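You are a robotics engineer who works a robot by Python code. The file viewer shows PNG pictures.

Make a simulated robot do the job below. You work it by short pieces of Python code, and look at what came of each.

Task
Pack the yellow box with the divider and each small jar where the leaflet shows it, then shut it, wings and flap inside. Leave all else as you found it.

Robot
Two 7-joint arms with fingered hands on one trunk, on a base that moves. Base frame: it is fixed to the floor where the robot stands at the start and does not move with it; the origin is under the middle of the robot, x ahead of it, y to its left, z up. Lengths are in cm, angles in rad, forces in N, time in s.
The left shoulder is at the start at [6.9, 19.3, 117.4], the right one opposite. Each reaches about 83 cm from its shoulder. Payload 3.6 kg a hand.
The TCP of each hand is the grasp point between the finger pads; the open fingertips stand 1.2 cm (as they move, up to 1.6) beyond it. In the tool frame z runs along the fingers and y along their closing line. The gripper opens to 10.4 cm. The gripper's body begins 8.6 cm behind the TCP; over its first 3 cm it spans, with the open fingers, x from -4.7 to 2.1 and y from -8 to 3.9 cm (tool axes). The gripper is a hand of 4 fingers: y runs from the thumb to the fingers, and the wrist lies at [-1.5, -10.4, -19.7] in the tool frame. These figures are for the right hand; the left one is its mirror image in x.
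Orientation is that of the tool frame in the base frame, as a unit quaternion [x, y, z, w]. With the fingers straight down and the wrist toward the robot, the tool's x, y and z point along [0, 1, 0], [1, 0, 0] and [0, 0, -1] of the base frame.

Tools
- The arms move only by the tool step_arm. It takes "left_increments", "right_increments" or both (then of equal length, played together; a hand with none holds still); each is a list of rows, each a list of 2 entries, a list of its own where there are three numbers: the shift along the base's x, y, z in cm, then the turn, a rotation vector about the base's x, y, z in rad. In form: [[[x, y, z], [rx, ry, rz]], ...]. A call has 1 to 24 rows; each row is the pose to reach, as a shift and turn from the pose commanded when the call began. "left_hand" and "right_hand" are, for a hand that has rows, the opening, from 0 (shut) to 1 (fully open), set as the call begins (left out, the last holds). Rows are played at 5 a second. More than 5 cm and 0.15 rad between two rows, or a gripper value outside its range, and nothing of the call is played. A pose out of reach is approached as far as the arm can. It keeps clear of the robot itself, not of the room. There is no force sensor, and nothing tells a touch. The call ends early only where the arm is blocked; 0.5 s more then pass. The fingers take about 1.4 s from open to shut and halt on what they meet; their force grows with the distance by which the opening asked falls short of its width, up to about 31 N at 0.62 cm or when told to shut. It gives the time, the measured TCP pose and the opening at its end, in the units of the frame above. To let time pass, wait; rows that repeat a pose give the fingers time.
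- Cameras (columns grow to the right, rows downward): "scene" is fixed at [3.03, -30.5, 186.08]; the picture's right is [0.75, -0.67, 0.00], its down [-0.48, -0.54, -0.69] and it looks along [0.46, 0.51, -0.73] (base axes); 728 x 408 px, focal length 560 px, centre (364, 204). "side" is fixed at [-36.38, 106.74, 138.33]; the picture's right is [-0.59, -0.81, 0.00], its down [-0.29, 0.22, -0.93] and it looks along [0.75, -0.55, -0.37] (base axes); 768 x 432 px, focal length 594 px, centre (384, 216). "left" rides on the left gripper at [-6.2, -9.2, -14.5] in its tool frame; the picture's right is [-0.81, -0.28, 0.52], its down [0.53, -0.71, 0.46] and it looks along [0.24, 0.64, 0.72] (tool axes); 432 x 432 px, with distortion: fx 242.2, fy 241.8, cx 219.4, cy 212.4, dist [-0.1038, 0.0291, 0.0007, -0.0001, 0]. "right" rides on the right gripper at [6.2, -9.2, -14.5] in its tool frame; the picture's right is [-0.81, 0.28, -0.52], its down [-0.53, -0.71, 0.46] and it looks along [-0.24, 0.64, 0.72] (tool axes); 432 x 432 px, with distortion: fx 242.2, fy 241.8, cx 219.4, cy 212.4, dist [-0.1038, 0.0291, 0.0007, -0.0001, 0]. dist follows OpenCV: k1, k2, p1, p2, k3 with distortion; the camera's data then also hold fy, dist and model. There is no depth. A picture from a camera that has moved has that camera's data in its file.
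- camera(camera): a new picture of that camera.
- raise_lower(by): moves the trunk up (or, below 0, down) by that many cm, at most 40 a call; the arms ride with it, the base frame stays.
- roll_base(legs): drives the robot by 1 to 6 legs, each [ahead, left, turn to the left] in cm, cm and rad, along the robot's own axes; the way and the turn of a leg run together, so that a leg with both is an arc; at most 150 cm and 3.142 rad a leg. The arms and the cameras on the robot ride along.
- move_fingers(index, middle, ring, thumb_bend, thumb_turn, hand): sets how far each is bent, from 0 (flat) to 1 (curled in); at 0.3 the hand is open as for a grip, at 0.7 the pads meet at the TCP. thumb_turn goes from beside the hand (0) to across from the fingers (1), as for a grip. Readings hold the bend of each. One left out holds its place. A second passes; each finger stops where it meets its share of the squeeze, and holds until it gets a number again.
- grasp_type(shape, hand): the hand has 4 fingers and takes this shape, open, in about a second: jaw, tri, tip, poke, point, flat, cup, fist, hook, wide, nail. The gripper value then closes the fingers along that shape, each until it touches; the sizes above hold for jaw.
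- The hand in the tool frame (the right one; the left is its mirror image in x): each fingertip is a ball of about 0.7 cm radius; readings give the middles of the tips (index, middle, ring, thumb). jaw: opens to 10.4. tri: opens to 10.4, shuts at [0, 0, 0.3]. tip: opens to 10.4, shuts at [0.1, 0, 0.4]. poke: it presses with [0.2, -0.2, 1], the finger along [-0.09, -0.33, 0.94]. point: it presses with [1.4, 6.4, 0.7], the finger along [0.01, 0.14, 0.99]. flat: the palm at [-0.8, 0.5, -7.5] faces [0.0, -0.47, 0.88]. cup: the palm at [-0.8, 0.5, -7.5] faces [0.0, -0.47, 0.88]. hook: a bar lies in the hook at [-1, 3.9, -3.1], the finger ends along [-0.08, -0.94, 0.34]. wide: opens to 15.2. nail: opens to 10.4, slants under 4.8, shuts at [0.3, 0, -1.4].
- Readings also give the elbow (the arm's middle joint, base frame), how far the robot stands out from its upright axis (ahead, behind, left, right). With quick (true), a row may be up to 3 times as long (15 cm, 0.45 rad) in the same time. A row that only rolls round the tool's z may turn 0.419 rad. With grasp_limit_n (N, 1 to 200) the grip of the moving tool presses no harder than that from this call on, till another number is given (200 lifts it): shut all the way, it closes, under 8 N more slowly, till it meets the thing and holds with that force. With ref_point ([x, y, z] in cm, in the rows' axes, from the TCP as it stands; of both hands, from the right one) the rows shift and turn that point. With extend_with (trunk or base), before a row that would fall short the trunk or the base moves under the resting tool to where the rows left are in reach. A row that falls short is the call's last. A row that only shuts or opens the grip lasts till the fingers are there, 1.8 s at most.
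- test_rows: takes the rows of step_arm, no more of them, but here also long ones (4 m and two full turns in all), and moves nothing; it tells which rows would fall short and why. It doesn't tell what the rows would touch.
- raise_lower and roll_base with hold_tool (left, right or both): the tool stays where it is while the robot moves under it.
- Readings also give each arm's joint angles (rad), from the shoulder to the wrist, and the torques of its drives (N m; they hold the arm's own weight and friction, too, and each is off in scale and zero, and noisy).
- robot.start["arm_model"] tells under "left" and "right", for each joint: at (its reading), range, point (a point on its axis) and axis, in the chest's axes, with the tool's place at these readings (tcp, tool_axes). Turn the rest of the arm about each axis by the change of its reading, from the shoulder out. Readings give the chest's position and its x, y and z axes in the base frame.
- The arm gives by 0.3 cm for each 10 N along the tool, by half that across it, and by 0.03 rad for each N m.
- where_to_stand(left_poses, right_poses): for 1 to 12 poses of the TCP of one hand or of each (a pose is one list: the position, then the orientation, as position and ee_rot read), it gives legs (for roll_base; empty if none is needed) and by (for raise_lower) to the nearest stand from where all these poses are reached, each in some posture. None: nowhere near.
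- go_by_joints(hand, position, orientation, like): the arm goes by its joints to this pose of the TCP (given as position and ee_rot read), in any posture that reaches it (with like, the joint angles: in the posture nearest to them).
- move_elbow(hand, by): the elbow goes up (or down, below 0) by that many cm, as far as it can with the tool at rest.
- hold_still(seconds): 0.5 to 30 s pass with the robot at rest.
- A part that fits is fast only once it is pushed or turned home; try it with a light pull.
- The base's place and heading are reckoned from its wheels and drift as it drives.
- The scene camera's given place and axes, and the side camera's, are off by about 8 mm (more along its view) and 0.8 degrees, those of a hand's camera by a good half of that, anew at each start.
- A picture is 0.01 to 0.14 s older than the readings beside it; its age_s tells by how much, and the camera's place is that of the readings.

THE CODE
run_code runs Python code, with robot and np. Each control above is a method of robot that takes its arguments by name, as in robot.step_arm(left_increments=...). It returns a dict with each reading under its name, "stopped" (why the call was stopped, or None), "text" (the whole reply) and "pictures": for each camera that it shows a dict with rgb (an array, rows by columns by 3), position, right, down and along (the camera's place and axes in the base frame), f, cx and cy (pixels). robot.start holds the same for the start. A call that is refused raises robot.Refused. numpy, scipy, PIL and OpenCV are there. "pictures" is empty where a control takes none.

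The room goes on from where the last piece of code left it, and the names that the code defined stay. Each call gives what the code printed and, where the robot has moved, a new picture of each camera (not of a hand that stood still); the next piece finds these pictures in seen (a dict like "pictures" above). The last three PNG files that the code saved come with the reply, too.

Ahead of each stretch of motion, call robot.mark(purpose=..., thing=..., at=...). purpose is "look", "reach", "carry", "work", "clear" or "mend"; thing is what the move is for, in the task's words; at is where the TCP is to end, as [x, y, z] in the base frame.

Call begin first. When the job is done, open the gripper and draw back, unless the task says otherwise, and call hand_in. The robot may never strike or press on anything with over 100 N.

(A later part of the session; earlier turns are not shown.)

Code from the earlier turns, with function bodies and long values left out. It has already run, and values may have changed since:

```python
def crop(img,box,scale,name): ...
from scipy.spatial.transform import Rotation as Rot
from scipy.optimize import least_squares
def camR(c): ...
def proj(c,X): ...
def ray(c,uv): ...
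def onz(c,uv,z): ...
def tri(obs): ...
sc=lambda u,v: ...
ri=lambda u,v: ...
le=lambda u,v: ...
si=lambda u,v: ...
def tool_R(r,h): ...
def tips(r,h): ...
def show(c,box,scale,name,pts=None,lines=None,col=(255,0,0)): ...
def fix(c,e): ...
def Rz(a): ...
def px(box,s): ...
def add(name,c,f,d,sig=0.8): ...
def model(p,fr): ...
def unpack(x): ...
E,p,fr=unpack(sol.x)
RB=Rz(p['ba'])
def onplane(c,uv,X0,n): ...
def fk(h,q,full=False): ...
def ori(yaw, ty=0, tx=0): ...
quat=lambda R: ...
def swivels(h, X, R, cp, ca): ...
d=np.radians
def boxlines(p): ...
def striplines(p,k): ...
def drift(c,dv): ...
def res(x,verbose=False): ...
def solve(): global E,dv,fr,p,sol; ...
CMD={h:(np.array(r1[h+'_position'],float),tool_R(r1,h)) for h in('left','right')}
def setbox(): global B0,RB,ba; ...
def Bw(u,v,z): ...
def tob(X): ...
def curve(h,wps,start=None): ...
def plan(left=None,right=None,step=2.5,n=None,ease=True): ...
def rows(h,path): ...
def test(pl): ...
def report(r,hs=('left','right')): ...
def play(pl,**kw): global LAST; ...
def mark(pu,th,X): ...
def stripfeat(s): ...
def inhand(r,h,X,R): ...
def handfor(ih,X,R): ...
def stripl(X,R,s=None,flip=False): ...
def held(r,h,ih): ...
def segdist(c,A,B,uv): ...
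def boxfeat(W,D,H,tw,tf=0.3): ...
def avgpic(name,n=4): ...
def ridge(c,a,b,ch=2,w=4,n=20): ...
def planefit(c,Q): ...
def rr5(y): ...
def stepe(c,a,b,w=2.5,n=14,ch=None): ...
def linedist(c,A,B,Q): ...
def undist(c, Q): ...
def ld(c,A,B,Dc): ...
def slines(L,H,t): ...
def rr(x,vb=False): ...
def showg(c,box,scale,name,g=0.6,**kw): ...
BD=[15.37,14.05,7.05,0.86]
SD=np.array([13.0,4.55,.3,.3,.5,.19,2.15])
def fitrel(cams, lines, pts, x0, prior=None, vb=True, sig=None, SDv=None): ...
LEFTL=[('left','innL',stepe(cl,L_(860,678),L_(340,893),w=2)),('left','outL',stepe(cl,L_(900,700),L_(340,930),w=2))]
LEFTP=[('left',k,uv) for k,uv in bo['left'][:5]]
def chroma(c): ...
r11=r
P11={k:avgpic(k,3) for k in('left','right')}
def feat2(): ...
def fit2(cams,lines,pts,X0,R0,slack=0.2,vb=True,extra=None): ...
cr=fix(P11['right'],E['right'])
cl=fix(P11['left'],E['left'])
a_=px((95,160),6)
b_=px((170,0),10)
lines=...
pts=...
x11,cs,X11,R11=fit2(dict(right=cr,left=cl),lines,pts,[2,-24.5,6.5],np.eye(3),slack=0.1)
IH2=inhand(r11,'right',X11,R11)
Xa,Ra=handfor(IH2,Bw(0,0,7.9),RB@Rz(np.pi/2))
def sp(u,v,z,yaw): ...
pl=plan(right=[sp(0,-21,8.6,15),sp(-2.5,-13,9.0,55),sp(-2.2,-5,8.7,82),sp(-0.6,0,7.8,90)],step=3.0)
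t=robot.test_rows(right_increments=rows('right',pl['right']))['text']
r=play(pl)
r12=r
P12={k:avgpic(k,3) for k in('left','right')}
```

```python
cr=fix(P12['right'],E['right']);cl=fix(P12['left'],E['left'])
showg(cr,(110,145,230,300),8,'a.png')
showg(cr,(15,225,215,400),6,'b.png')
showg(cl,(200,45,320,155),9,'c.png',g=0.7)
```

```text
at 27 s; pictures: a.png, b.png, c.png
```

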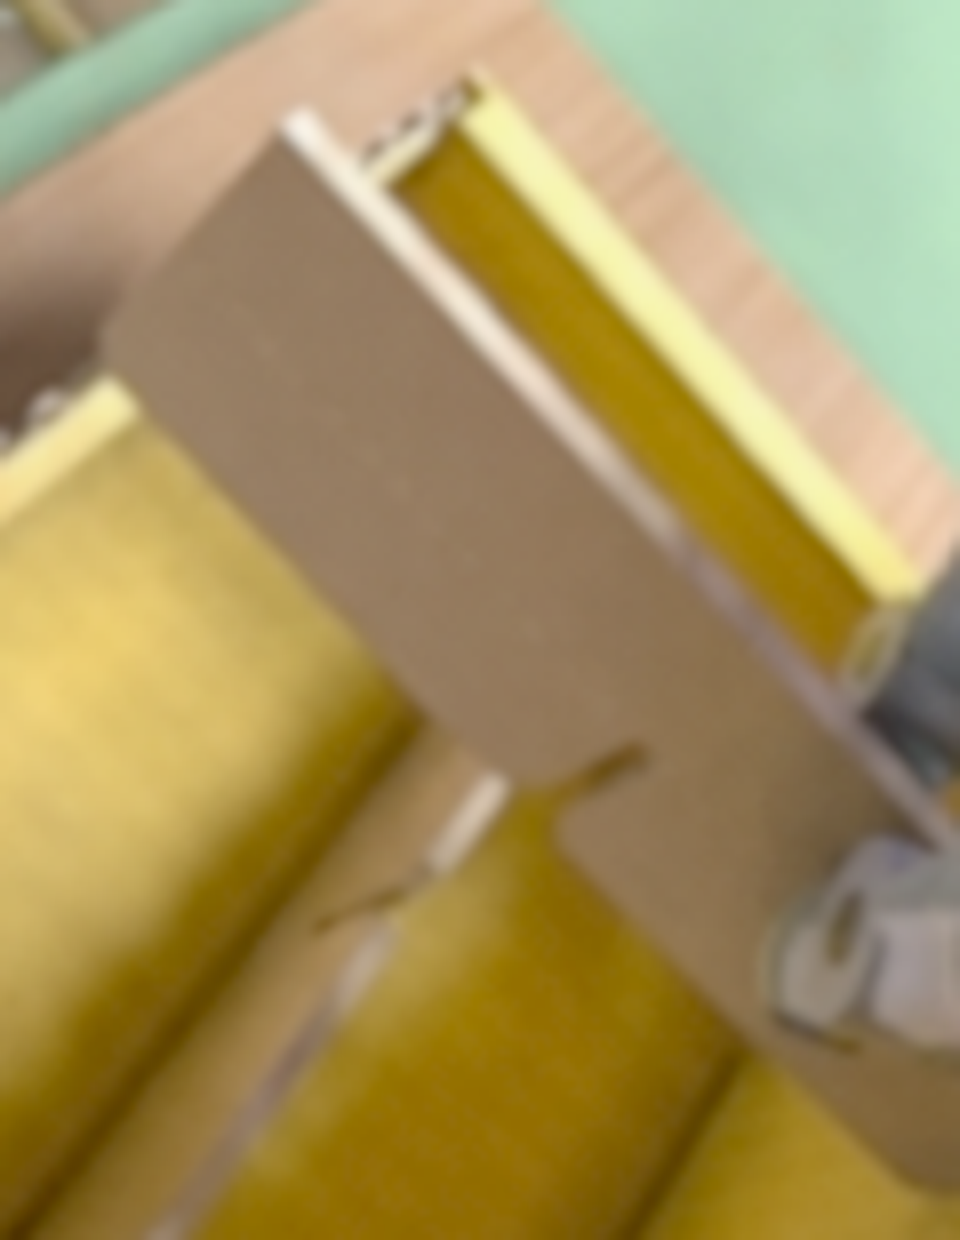

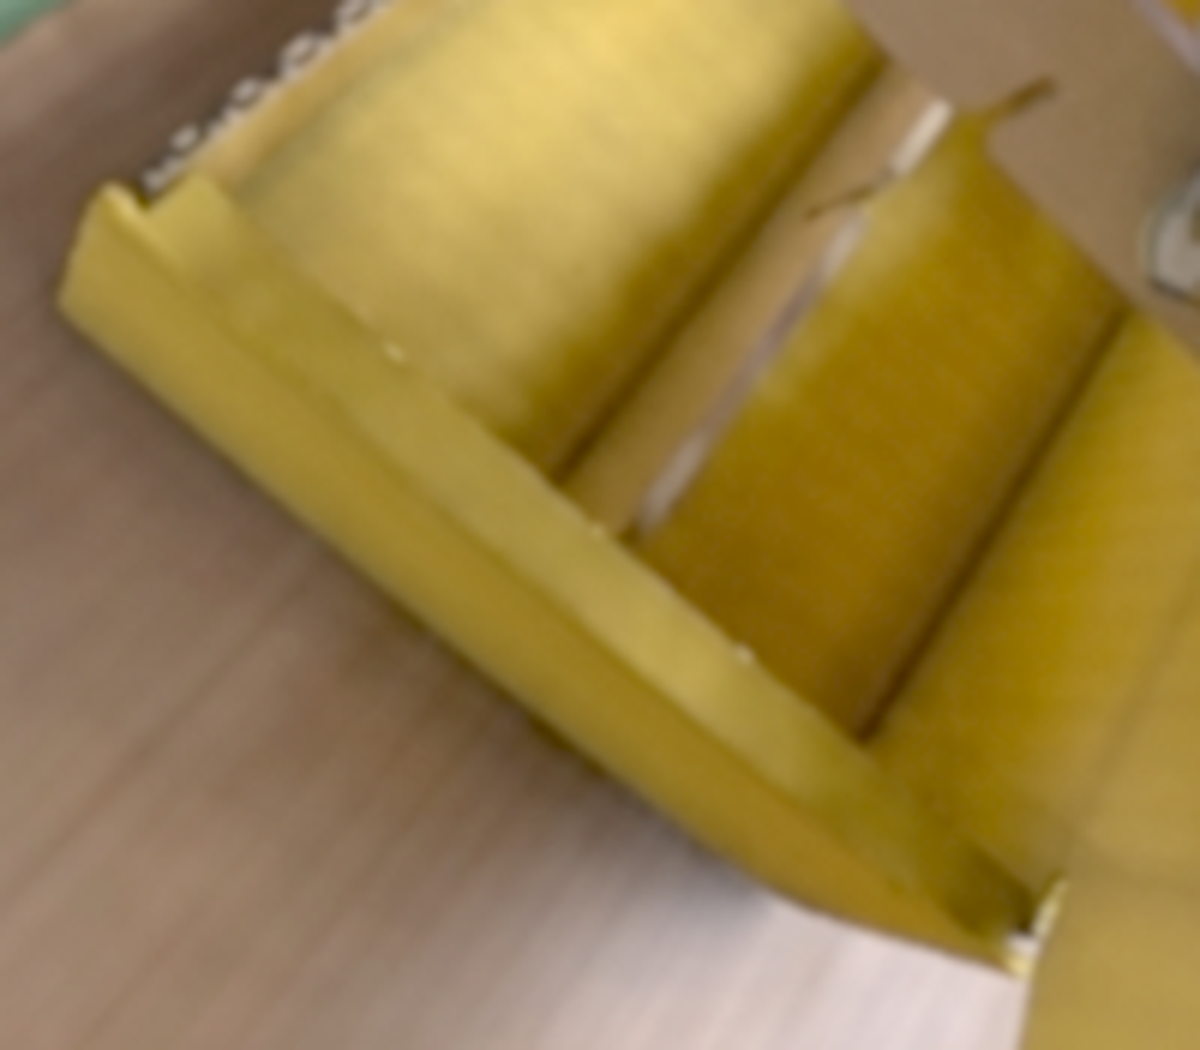

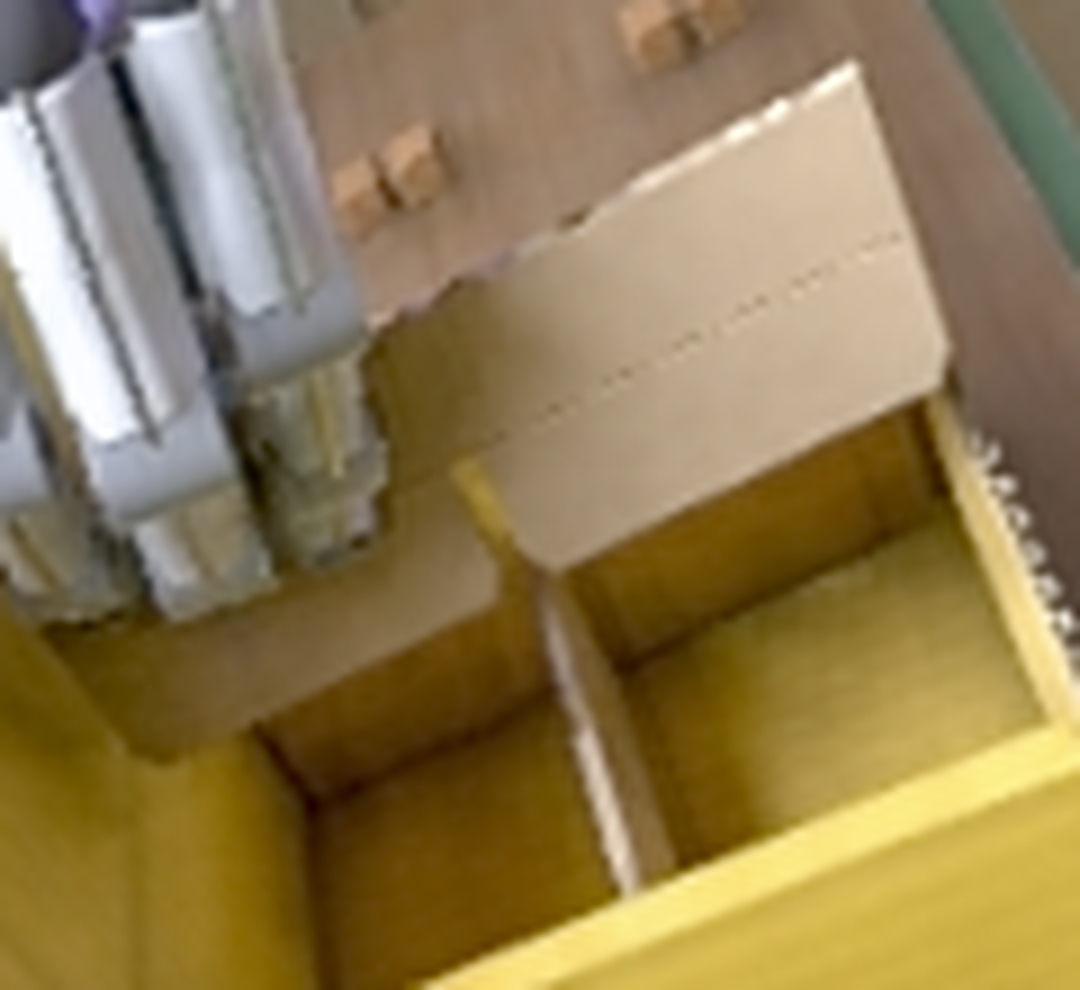

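```python
a_=px((110,145),8);b_=px((15,225),6);c_=px((200,45),9)
lines=[('right','top',ridge(cr,a_(320,145),a_(650,505))),('right','bot',stepe(cr,a_(145,420),a_(400,685),ch=2)),('right','bot',stepe(cr,a_(575,870),a_(880,1160),ch=2,n=10)),('right','endL',stepe(cr,a_(130,295),a_(265,145),n=8)),
('right','innL',stepe(cr,a_(475,150),a_(860,580),w=2)),('right','outL',stepe(cr,a_(505,100),a_(905,565),w=2)),('right','front',ridge(cr,b_(175,160),b_(360,10),w=2.5)),
('right','1:top',ridge(cr,b_(660,512),b_(835,255))),('right','1:top',ridge(cr,a_(448,858),a_(490,795),n=5)),('right','innR',stepe(cr,b_(520,462),b_(850,735),w=2)),
('left','botb',stepe(cl,c_(580,560),c_(915,400),ch=2)),('left','botb',stepe(cl,c_(280,708),c_(480,612),ch=2,n=8)),('left','endLb',stepe(cl,c_(868,100),c_(940,325),n=10)),('left','endRb',stepe(chroma(cl),c_(60,660),c_(120,740),n=5,ch=2)),
('left','1:top',ridge(cl,c_(552,625),c_(628,875),w=3))]+LEFTL
pts=[('right',k,a_(*v)) for k,v in {'TLm':(293,115),'wRf':(556,848),'sLf':(637,742),'sRf':(648,760),'FLt':(480,66),'1:wLm':(440,868),'1:wRm':(385,933),'1:sLf':(316,928)}.items()]
pts+=[('right',k,b_(*v)) for k,v in {'FRt':(105,184),'FRb':(58,300),'BRt':(1018,978),'BRb':(785,902),'1:c2Rm':(648,530)}.items()]
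pts+=[('left',k,c_(*v)) for k,v in {'TLm':(857,62),'c1b':(949,350),'wLb':(552,573),'wRb':(498,603),'c2Rb':(160,765),'sb':(462,463)}.items()]+[q for q in LEFTP if q[1] not in('FRt','BRt')]
x12,cs,X12,R12=fit2(dict(right=cr,left=cl),lines,pts,[-.6,0,7.8],Rz(np.pi/2))
S1=(Bw(x12[6],x12[7],.3),RB@Rz(x12[8]))
showg(cs['right'],(110,145,230,300),8,'a.png',lines=stripl(X12,R12,SD,True)+stripl(*S1,SD))
showg(cs['left'],(200,45,320,155),9,'c.png',g=0.7,lines=stripl(X12,R12,SD,True)+stripl(*S1,SD))
```

```text
right top -0.04 0.05 0.08
right bot -0.19 -0.93 0.73
right bot 0.02 -0.3 0.33
right endL -0.14 0.5 0.3
right innL 0.11 -0.4 0.13
right outL -0.14 -0.09 0.07
right front -0.54 0.7 1.18
right 1:top 0.16 0.96 0.61
right 1:top -0.16 0.09 0.03
right innR 0.11 -0.22 0.18
left botb -0.08 -0.06 0.06
left botb -0.0 -0.08 0.06
left endLb 0.01 -0.12 0.05
left endRb -0.43 0.3 0.2
left 1:top 0.08 -0.4 0.15
left innL 0.06 0.32 0.12
left outL -0.24 -0.04 0.13
right TLm [0.15 0.13]; right wRf [ 0.08 -0.85]; right sLf [ 0.34 -0.97]; right sRf [2.19 0.21]; right FLt [0.04 0.39]; right 1:wLm [-0.64 -0.45]; right 1:wRm [ 0.52 -0.71]; right 1:sLf [ 0.61 -1.15]; right FRt [-0.51  1.77]; right FRb [0.49 0.89]; right BRt [ 0.37 -0.44]; right BRb [-1.17  0.25]; right 1:c2Rm [-3.68  1.94]; left TLm [-0.13  0.75]; left c1b [0.5  0.71]; left wLb [ 0.77 -0.25]; left wRb [-0.12 -0.15]; left c2Rb [0.88 0.33]; left sb [-0.46 -0.54]; left FLt [-0.39  1.05]; left FLb [0.59 1.65]; left BLt [0.16 1.44]; 
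strip2 [-0.51  0.22  7.68] [0.04 0.03 0.04] [0.51 0.27 0.52] [0.54 0.39 0.37] strip1 [-0.19 -0.03] 3.211519408907481 [0.03 0.07]
right [-0.13  0.15  0.11] cam shift in box [-0.07  0.12  0.03]
left [-0.02 -0.04 -0.16] cam shift in box [ 0.03 -0.19 -0.07]
at 27 s; pictures: a.png, c.png
```

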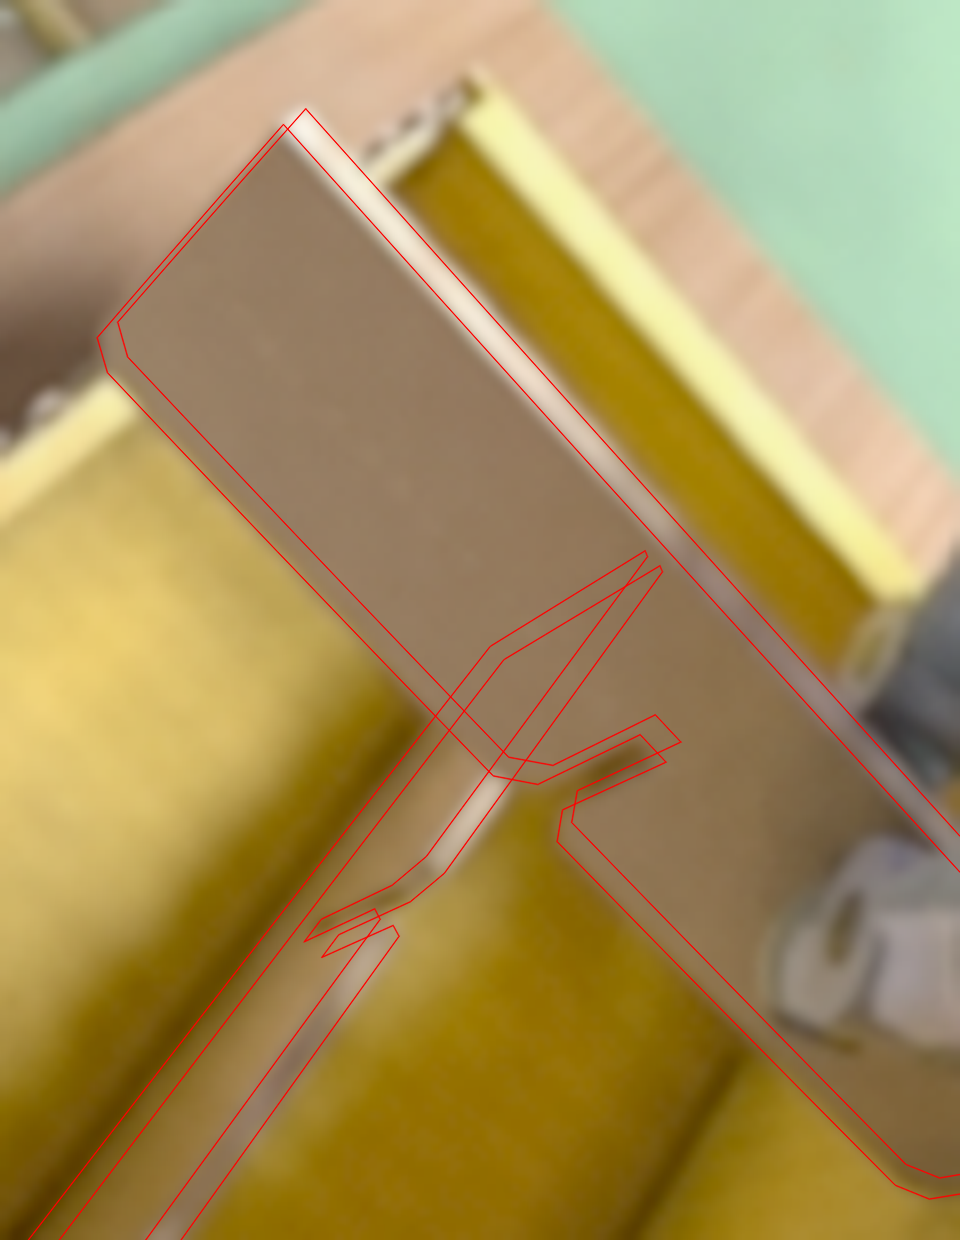

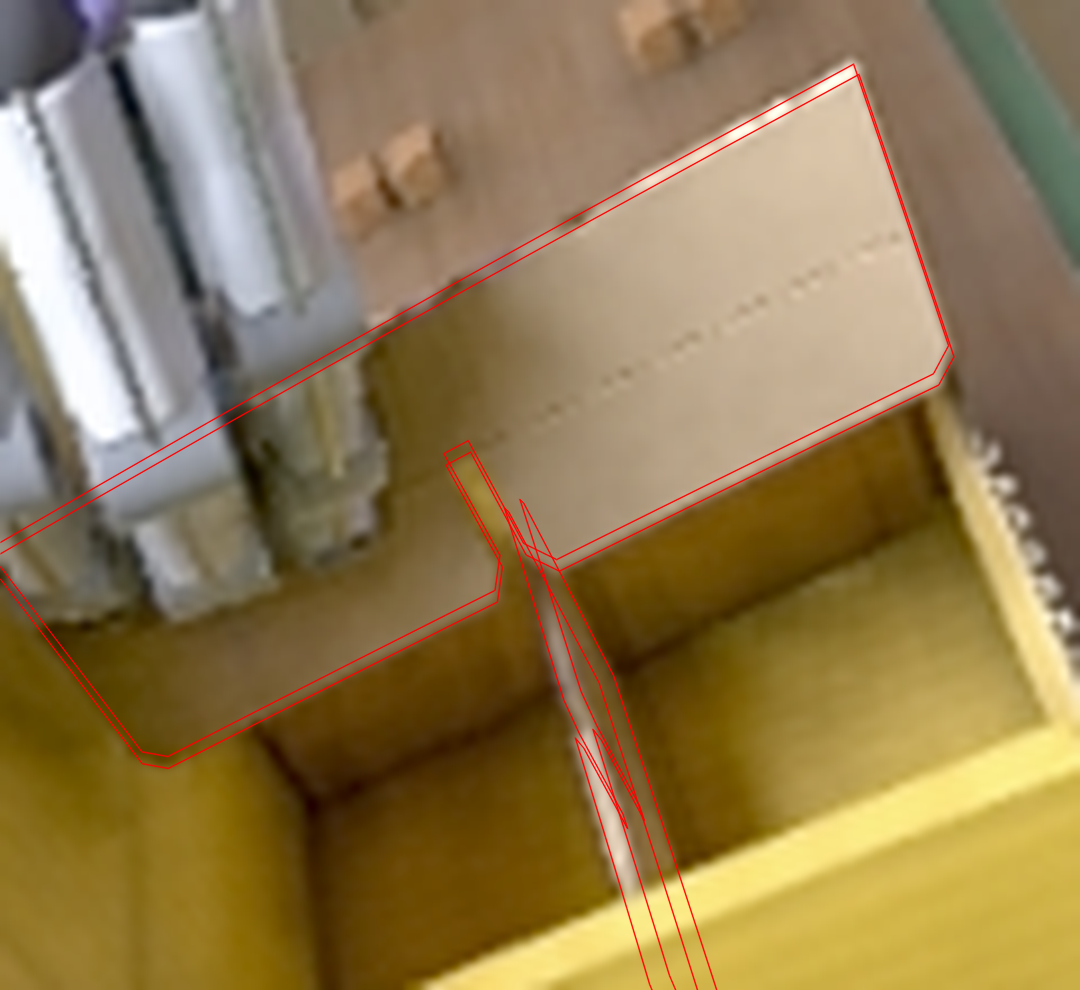

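```python
Xc,Rc=CMD['right'];IHc=(Rc.T@(X12-Xc),Rc.T@R12)
Rq=RB@Rz(np.pi/2)
path=[handfor(IHc,Bw(-0.1,0.05,7.6),Rq),handfor(IHc,Bw(-0.05,0.0,7.2),Rq),handfor(IHc,Bw(-0.05,0.0,6.4),Rq),handfor(IHc,Bw(-0.05,0.0,5.6),Rq),handfor(IHc,Bw(-0.05,0.0,5.15),Rq)]
r=play({'right':path})
r13=r;P13={k:avgpic(k,3) for k in('left','right')}
cr=fix(P13['right'],E['right']);cl=fix(P13['left'],E['left'])
showg(cr,(110,130,240,300),7,'a.png')
showg(cr,(0,215,215,420),5,'b.png')
showg(cl,(200,55,320,165),9,'c.png',g=0.7)
```

```text
t 29.2 stopped None
right [65.34 20.07 87.54] box [ 2.46 -0.07  8.57] err [-0.02  0.11  0.04] [ 0.06  0.24 -0.01] gap 0.02 q [ 1.54  0.2  -1.19  1.49  1.36 -1.2  -0.82] elb [52.44, -15.32, 103.37]
   tips [[0.6, 0.74, 0.3], [-1.14, 0.48, 0.3], [-2.88, 0.28, 0.06], [0.1, -0.75, 0.28]] bend [0.7, 0.71, 0.71, 0.7, 1.0] tq [15.85, -1.46, 6.31, 2.71, 0.35, 0.46, 0.1]
at 29 s; pictures: scene, right, side, a.png, b.png, c.png
```

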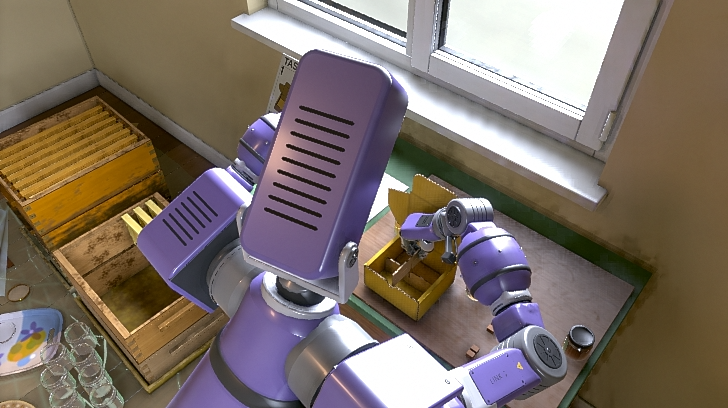

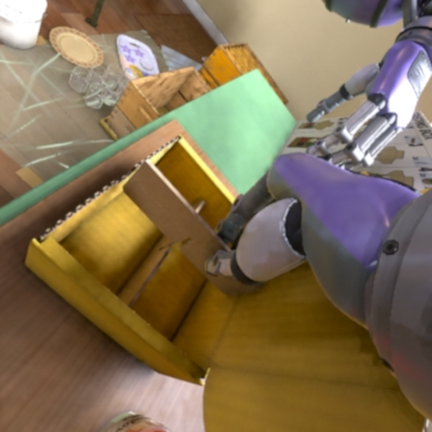

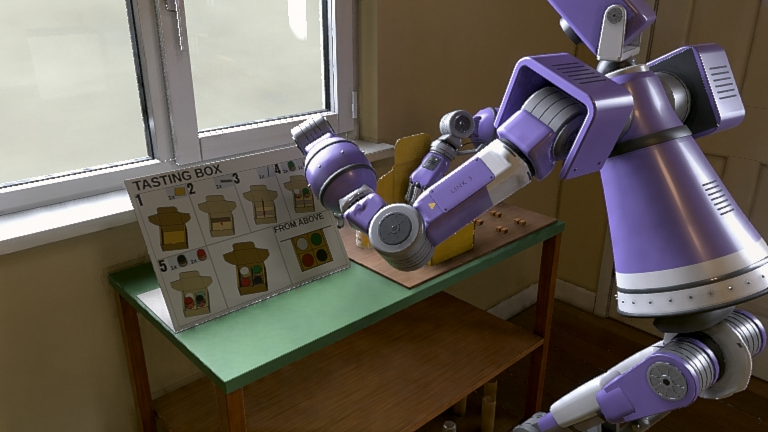

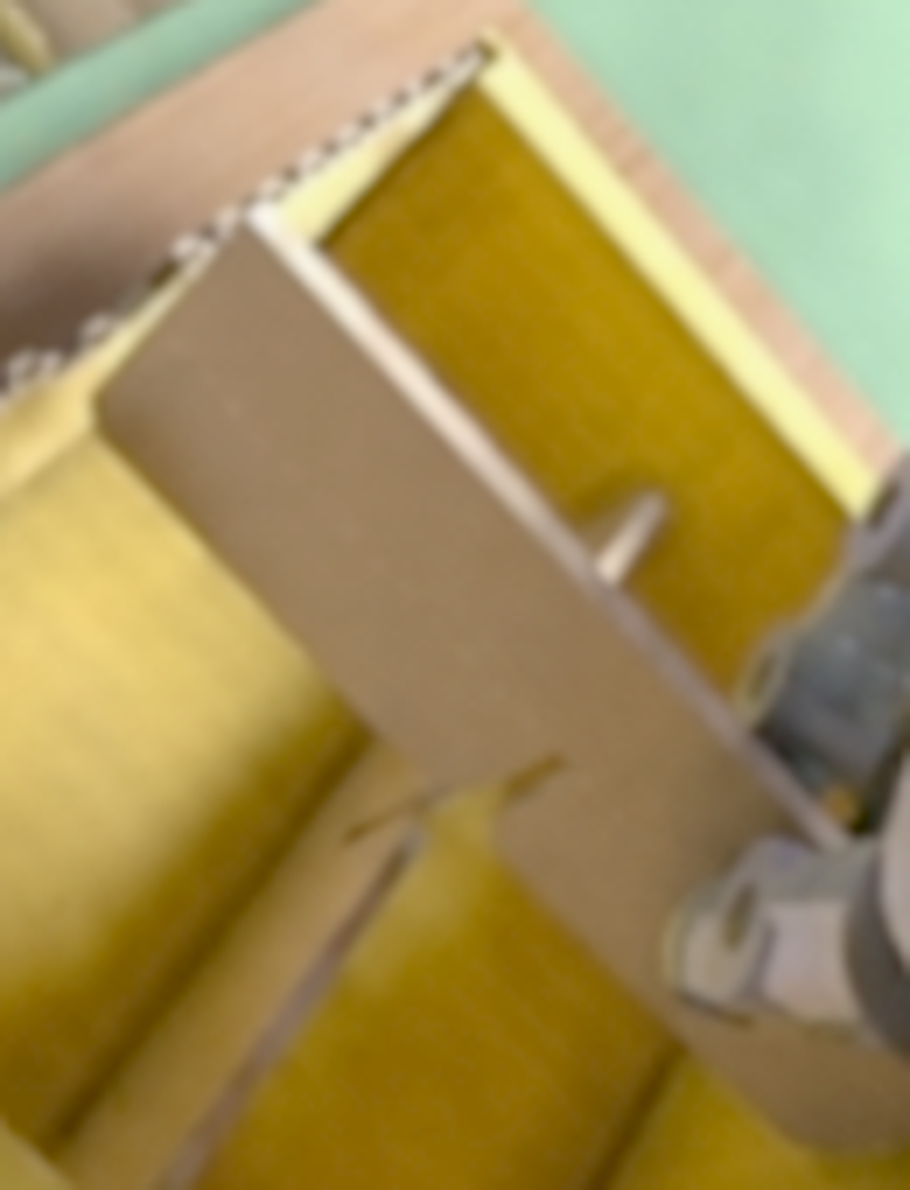

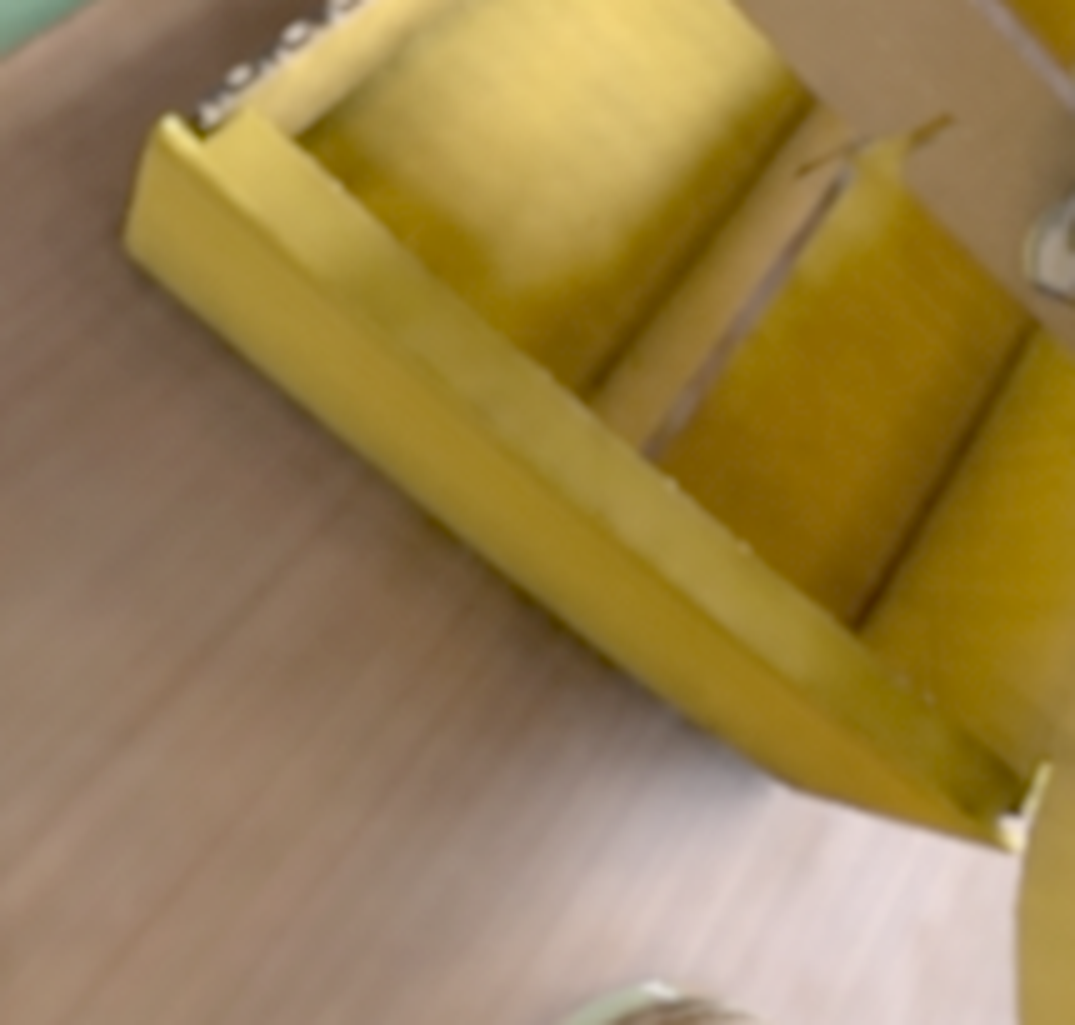

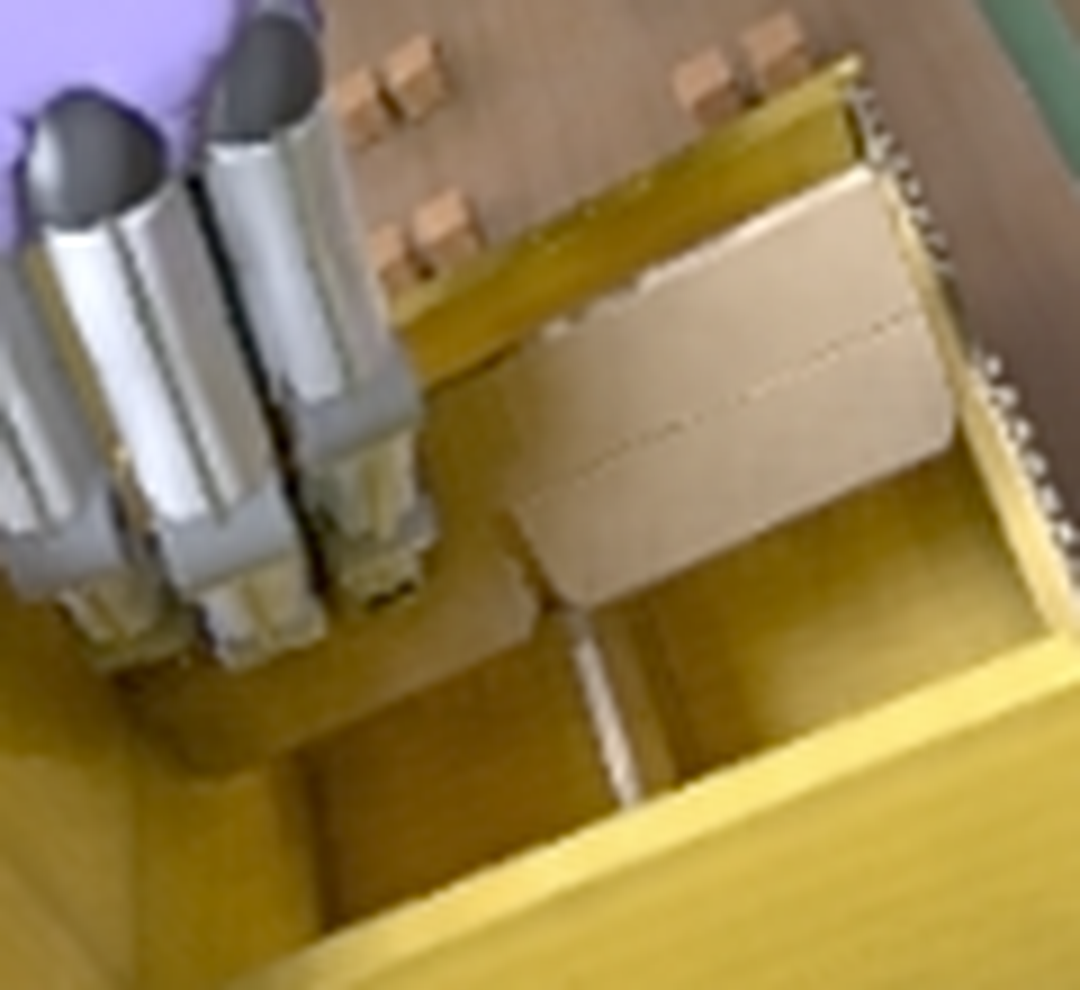

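```python
a_=px((110,130),7);b_=px((0,215),5);c_=px((200,55),9)
lines=[('right','top',ridge(cr,a_(290,245),a_(560,540))),('right','bot',stepe(cr,a_(120,458),a_(330,680),ch=2)),('right','bot',stepe(chroma(cr),a_(515,868),a_(660,1012),ch=2,n=10)),('right','endL',stepe(cr,a_(115,378),a_(205,275),n=8,w=1.8)),
('right','innL',stepe(cr,a_(495,100),a_(835,505),w=2)),('right','outL',stepe(cr,a_(520,60),a_(860,465),w=2)),('right','front',ridge(cr,a_(290,180),a_(465,62),w=2.5)),('right','front',ridge(cr,b_(215,105),b_(345,10),w=2.5)),
('right','1:top',ridge(cr,b_(665,440),b_(820,210))),('right','1:top',ridge(cr,a_(618,562),a_(650,512),n=5)),('right','innR',stepe(cr,b_(420,262),b_(830,612),w=2)),
('left','botb',stepe(cl,c_(610,600),c_(915,460),ch=2)),('left','botb',stepe(chroma(cl),c_(340,730),c_(510,648),ch=2,n=8)),
('left','1:top',ridge(cl,c_(590,660),c_(628,785),w=3))]+LEFTL
pts=[('right',k,a_(*v)) for k,v in {'TLm':(257,210),'wRf':(497,850),'sLf':(560,755),'FLt':(492,29),'1:wRm':(410,845),'1:sLf':(347,838),'1:c2m':(657,497),'c1f':(93,403)}.items()]
pts+=[('right',k,b_(*v)) for k,v in {'FRt':(168,114),'FRb':(123,243),'BRt':(1012,852),'BRb':(788,787)}.items()]
pts+=[('left',k,c_(*v)) for k,v in {'TLm':(872,168),'c1b':(955,420),'wLb':(585,612),'wRb':(532,637),'c2Rb':(222,780),'sb':(508,515)}.items()]+[q for q in LEFTP if q[1] not in('BRt',)]
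x13,cs,X13,R13=fit2(dict(right=cr,left=cl),lines,pts,[0,0,5.2],Rz(np.pi/2))
S1=(Bw(x13[6],x13[7],.3),RB@Rz(x13[8]))
showg(cs['right'],(140,220,210,280),14,'a.png',lines=stripl(X13,R13,SD,True)+stripl(*S1,SD))
showg(cs['right'],(140,220,210,280),14,'b.png')
show(seen['scene'],(355,165,495,330),6,'c.png')
```

```text
right top -0.04 -0.14 0.09
right bot -0.06 -0.5 0.41
right bot 0.04 -0.21 0.1
right endL -0.17 0.5 0.17
right innL 0.1 -0.19 0.08
right outL -0.12 -0.07 0.09
right front -0.62 1.02 0.39
right front -0.35 -0.74 1.17
right 1:top 0.39 2.26 1.17
right 1:top 0.14 0.14 0.06
right innR 0.19 -0.75 0.32
left botb -0.05 0.03 0.07
left botb -0.05 -0.31 0.18
left 1:top -0.16 0.02 0.05
left innL 0.07 0.21 0.09
left outL -0.25 -0.16 0.13
right TLm [0.46 0.07]; right wRf [-1.24 -0.91]; right sLf [ 0.14 -0.67]; right FLt [0.52 0.79]; right 1:wRm [ 0.19 -1.1 ]; right 1:sLf [-0.73 -0.44]; right 1:c2m [-0.67  1.69]; right c1f [-0.8   0.01]; right FRt [-0.95  3.42]; right FRb [1.43 1.47]; right BRt [0.12 0.25]; right BRb [-2.    0.01]; left TLm [0.12 0.33]; left c1b [0.61 0.27]; left wLb [ 0.45 -0.24]; left wRb [-0.17 -0.01]; left c2Rb [-0.35  0.28]; left sb [-1.26 -0.47]; left FRt [-0.59  0.67]; left FLt [-0.88  1.36]; left FLb [0.1  1.82]; left BLt [0.14 1.39]; 
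strip2 [-0.01 -0.01  5.17] [0.03 0.03 0.04] [-0.28  0.24 -0.2 ] [0.49 0.4  0.35] strip1 [-0.26 -0.18] 2.503949913154336 [0.03 0.08]
right [ 0.1   0.13 -0.02] cam shift in box [-0.16  0.13 -0.01]
left [-0.02 -0.05 -0.09] cam shift in box [-0.02 -0.1   0.  ]
at 29 s; pictures: a.png, b.png, c.png
```

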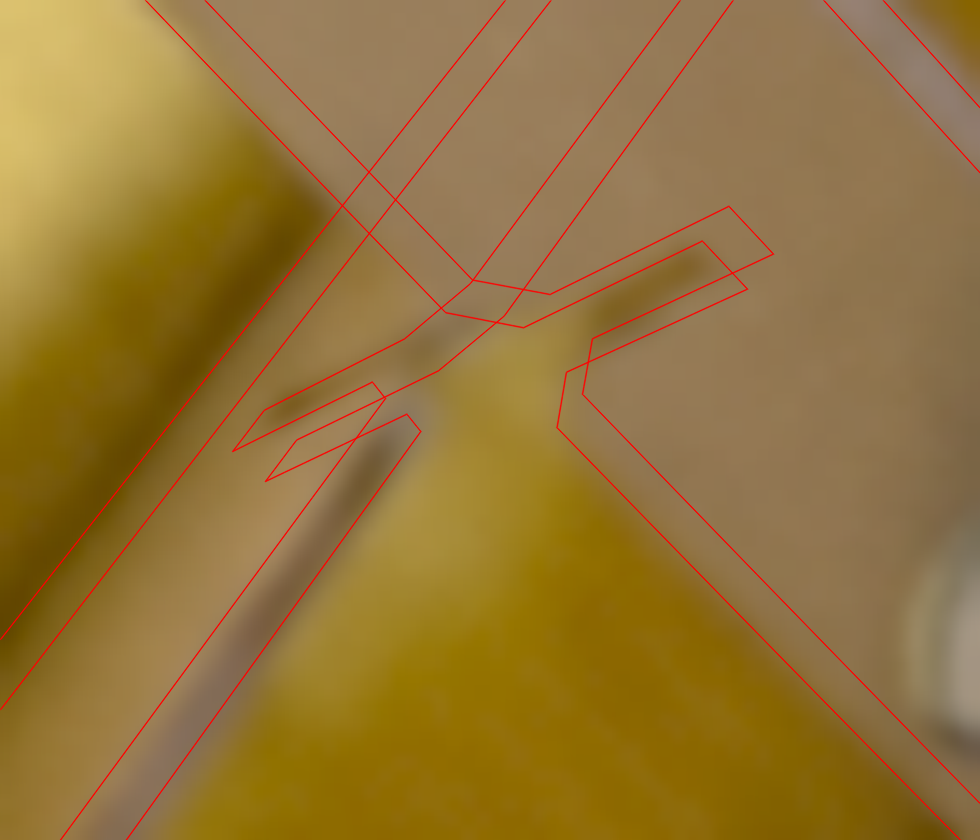

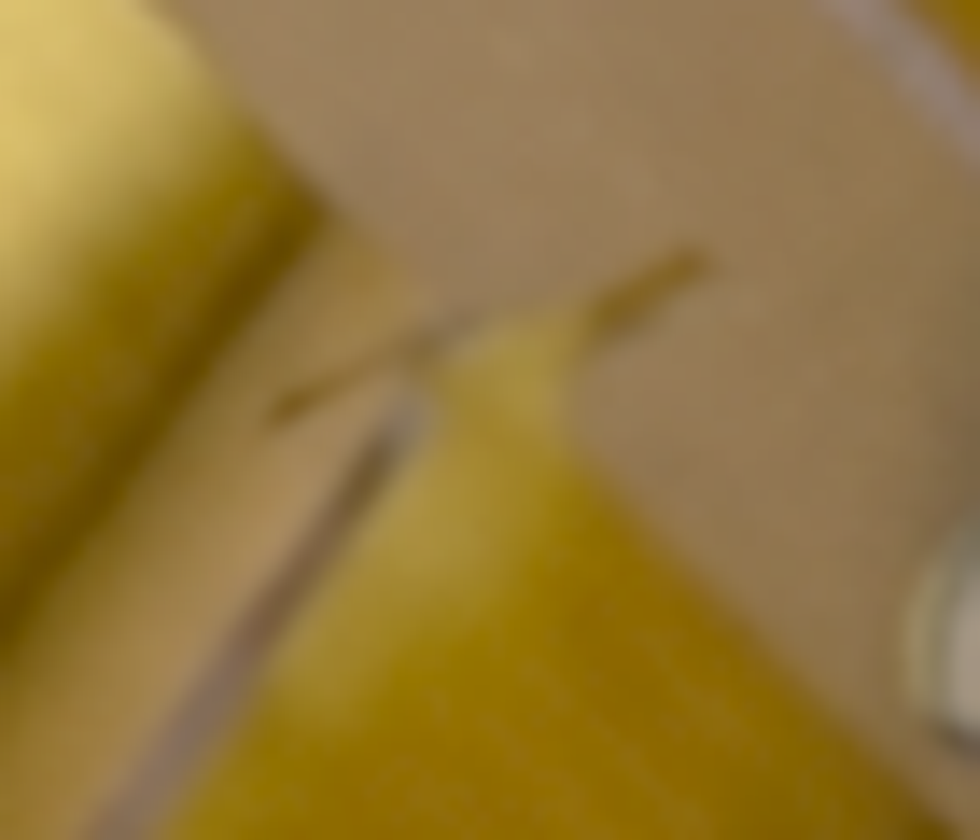

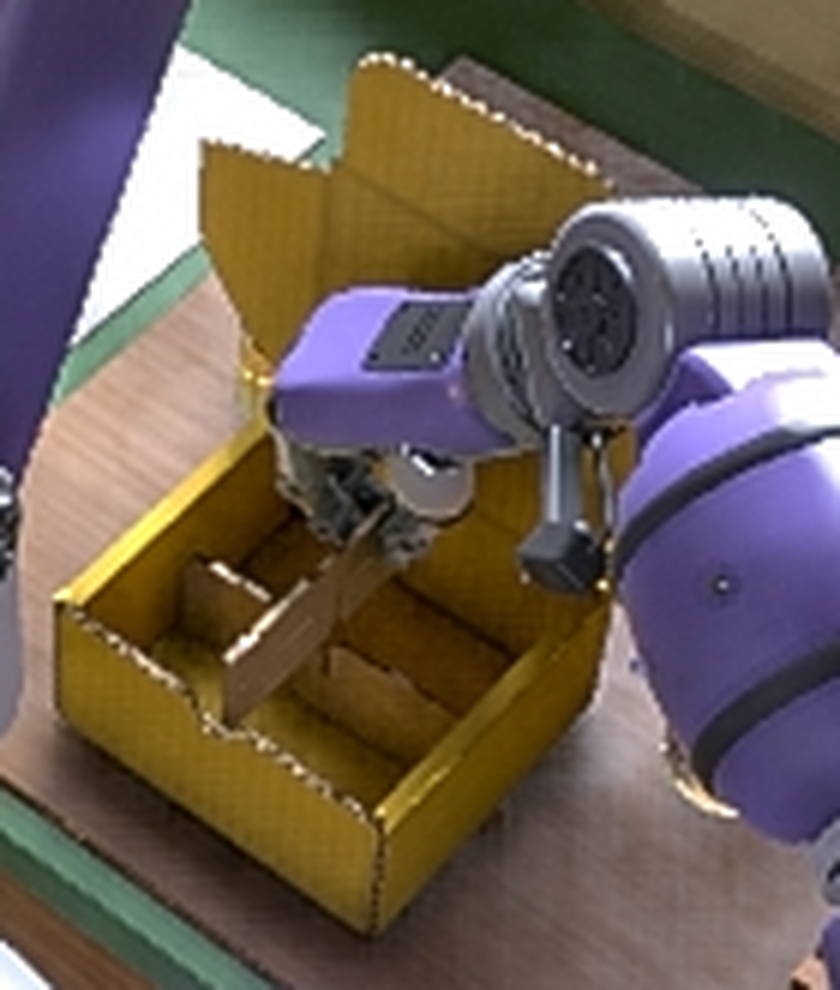

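```python
mark('work','divider: second strip into the slot',Bw(2.5,0,3.7))
Xc,Rc=CMD['right'];IHc=(Rc.T@(X13-Xc),Rc.T@R13)
path=[handfor(IHc,Bw(-0.12,-0.08,z),Rq) for z in (4.9,4.4,3.8,3.2,2.7,2.3,1.9,1.5)]
r=play({'right':path})
r14=r;P14={k:avgpic(k,3) for k in('left','right')}
cr=fix(P14['right'],E['right']);cl=fix(P14['left'],E['left'])
showg(cr,(20,90,260,420),4,'a.png')
showg(cl,(200,55,320,165),9,'c.png',g=0.7)
show(seen['scene'],(355,225,465,330),9,'b.png')
```

```text
t 31.0 stopped None
right [65.16 19.97 83.74] box [ 2.27 -0.15  4.77] err [-0.08  0.1  -0.1 ] [-0.07  0.02 -0.21] gap 0.02 q [ 1.48  0.21 -1.21  1.46  1.33 -1.14 -0.87] elb [51.55, -14.97, 101.42]
   tips [[0.6, 0.74, 0.3], [-1.14, 0.48, 0.3], [-2.58, 0.36, -0.06], [-0.05, -0.73, 0.32]] bend [0.7, 0.71, 0.71, 0.7, 1.0] tq [15.41, -1.82, 6.49, 3.01, 0.27, 0.6, 0.04]
at 31 s; pictures: scene, right, side, a.png, c.png, b.png
```

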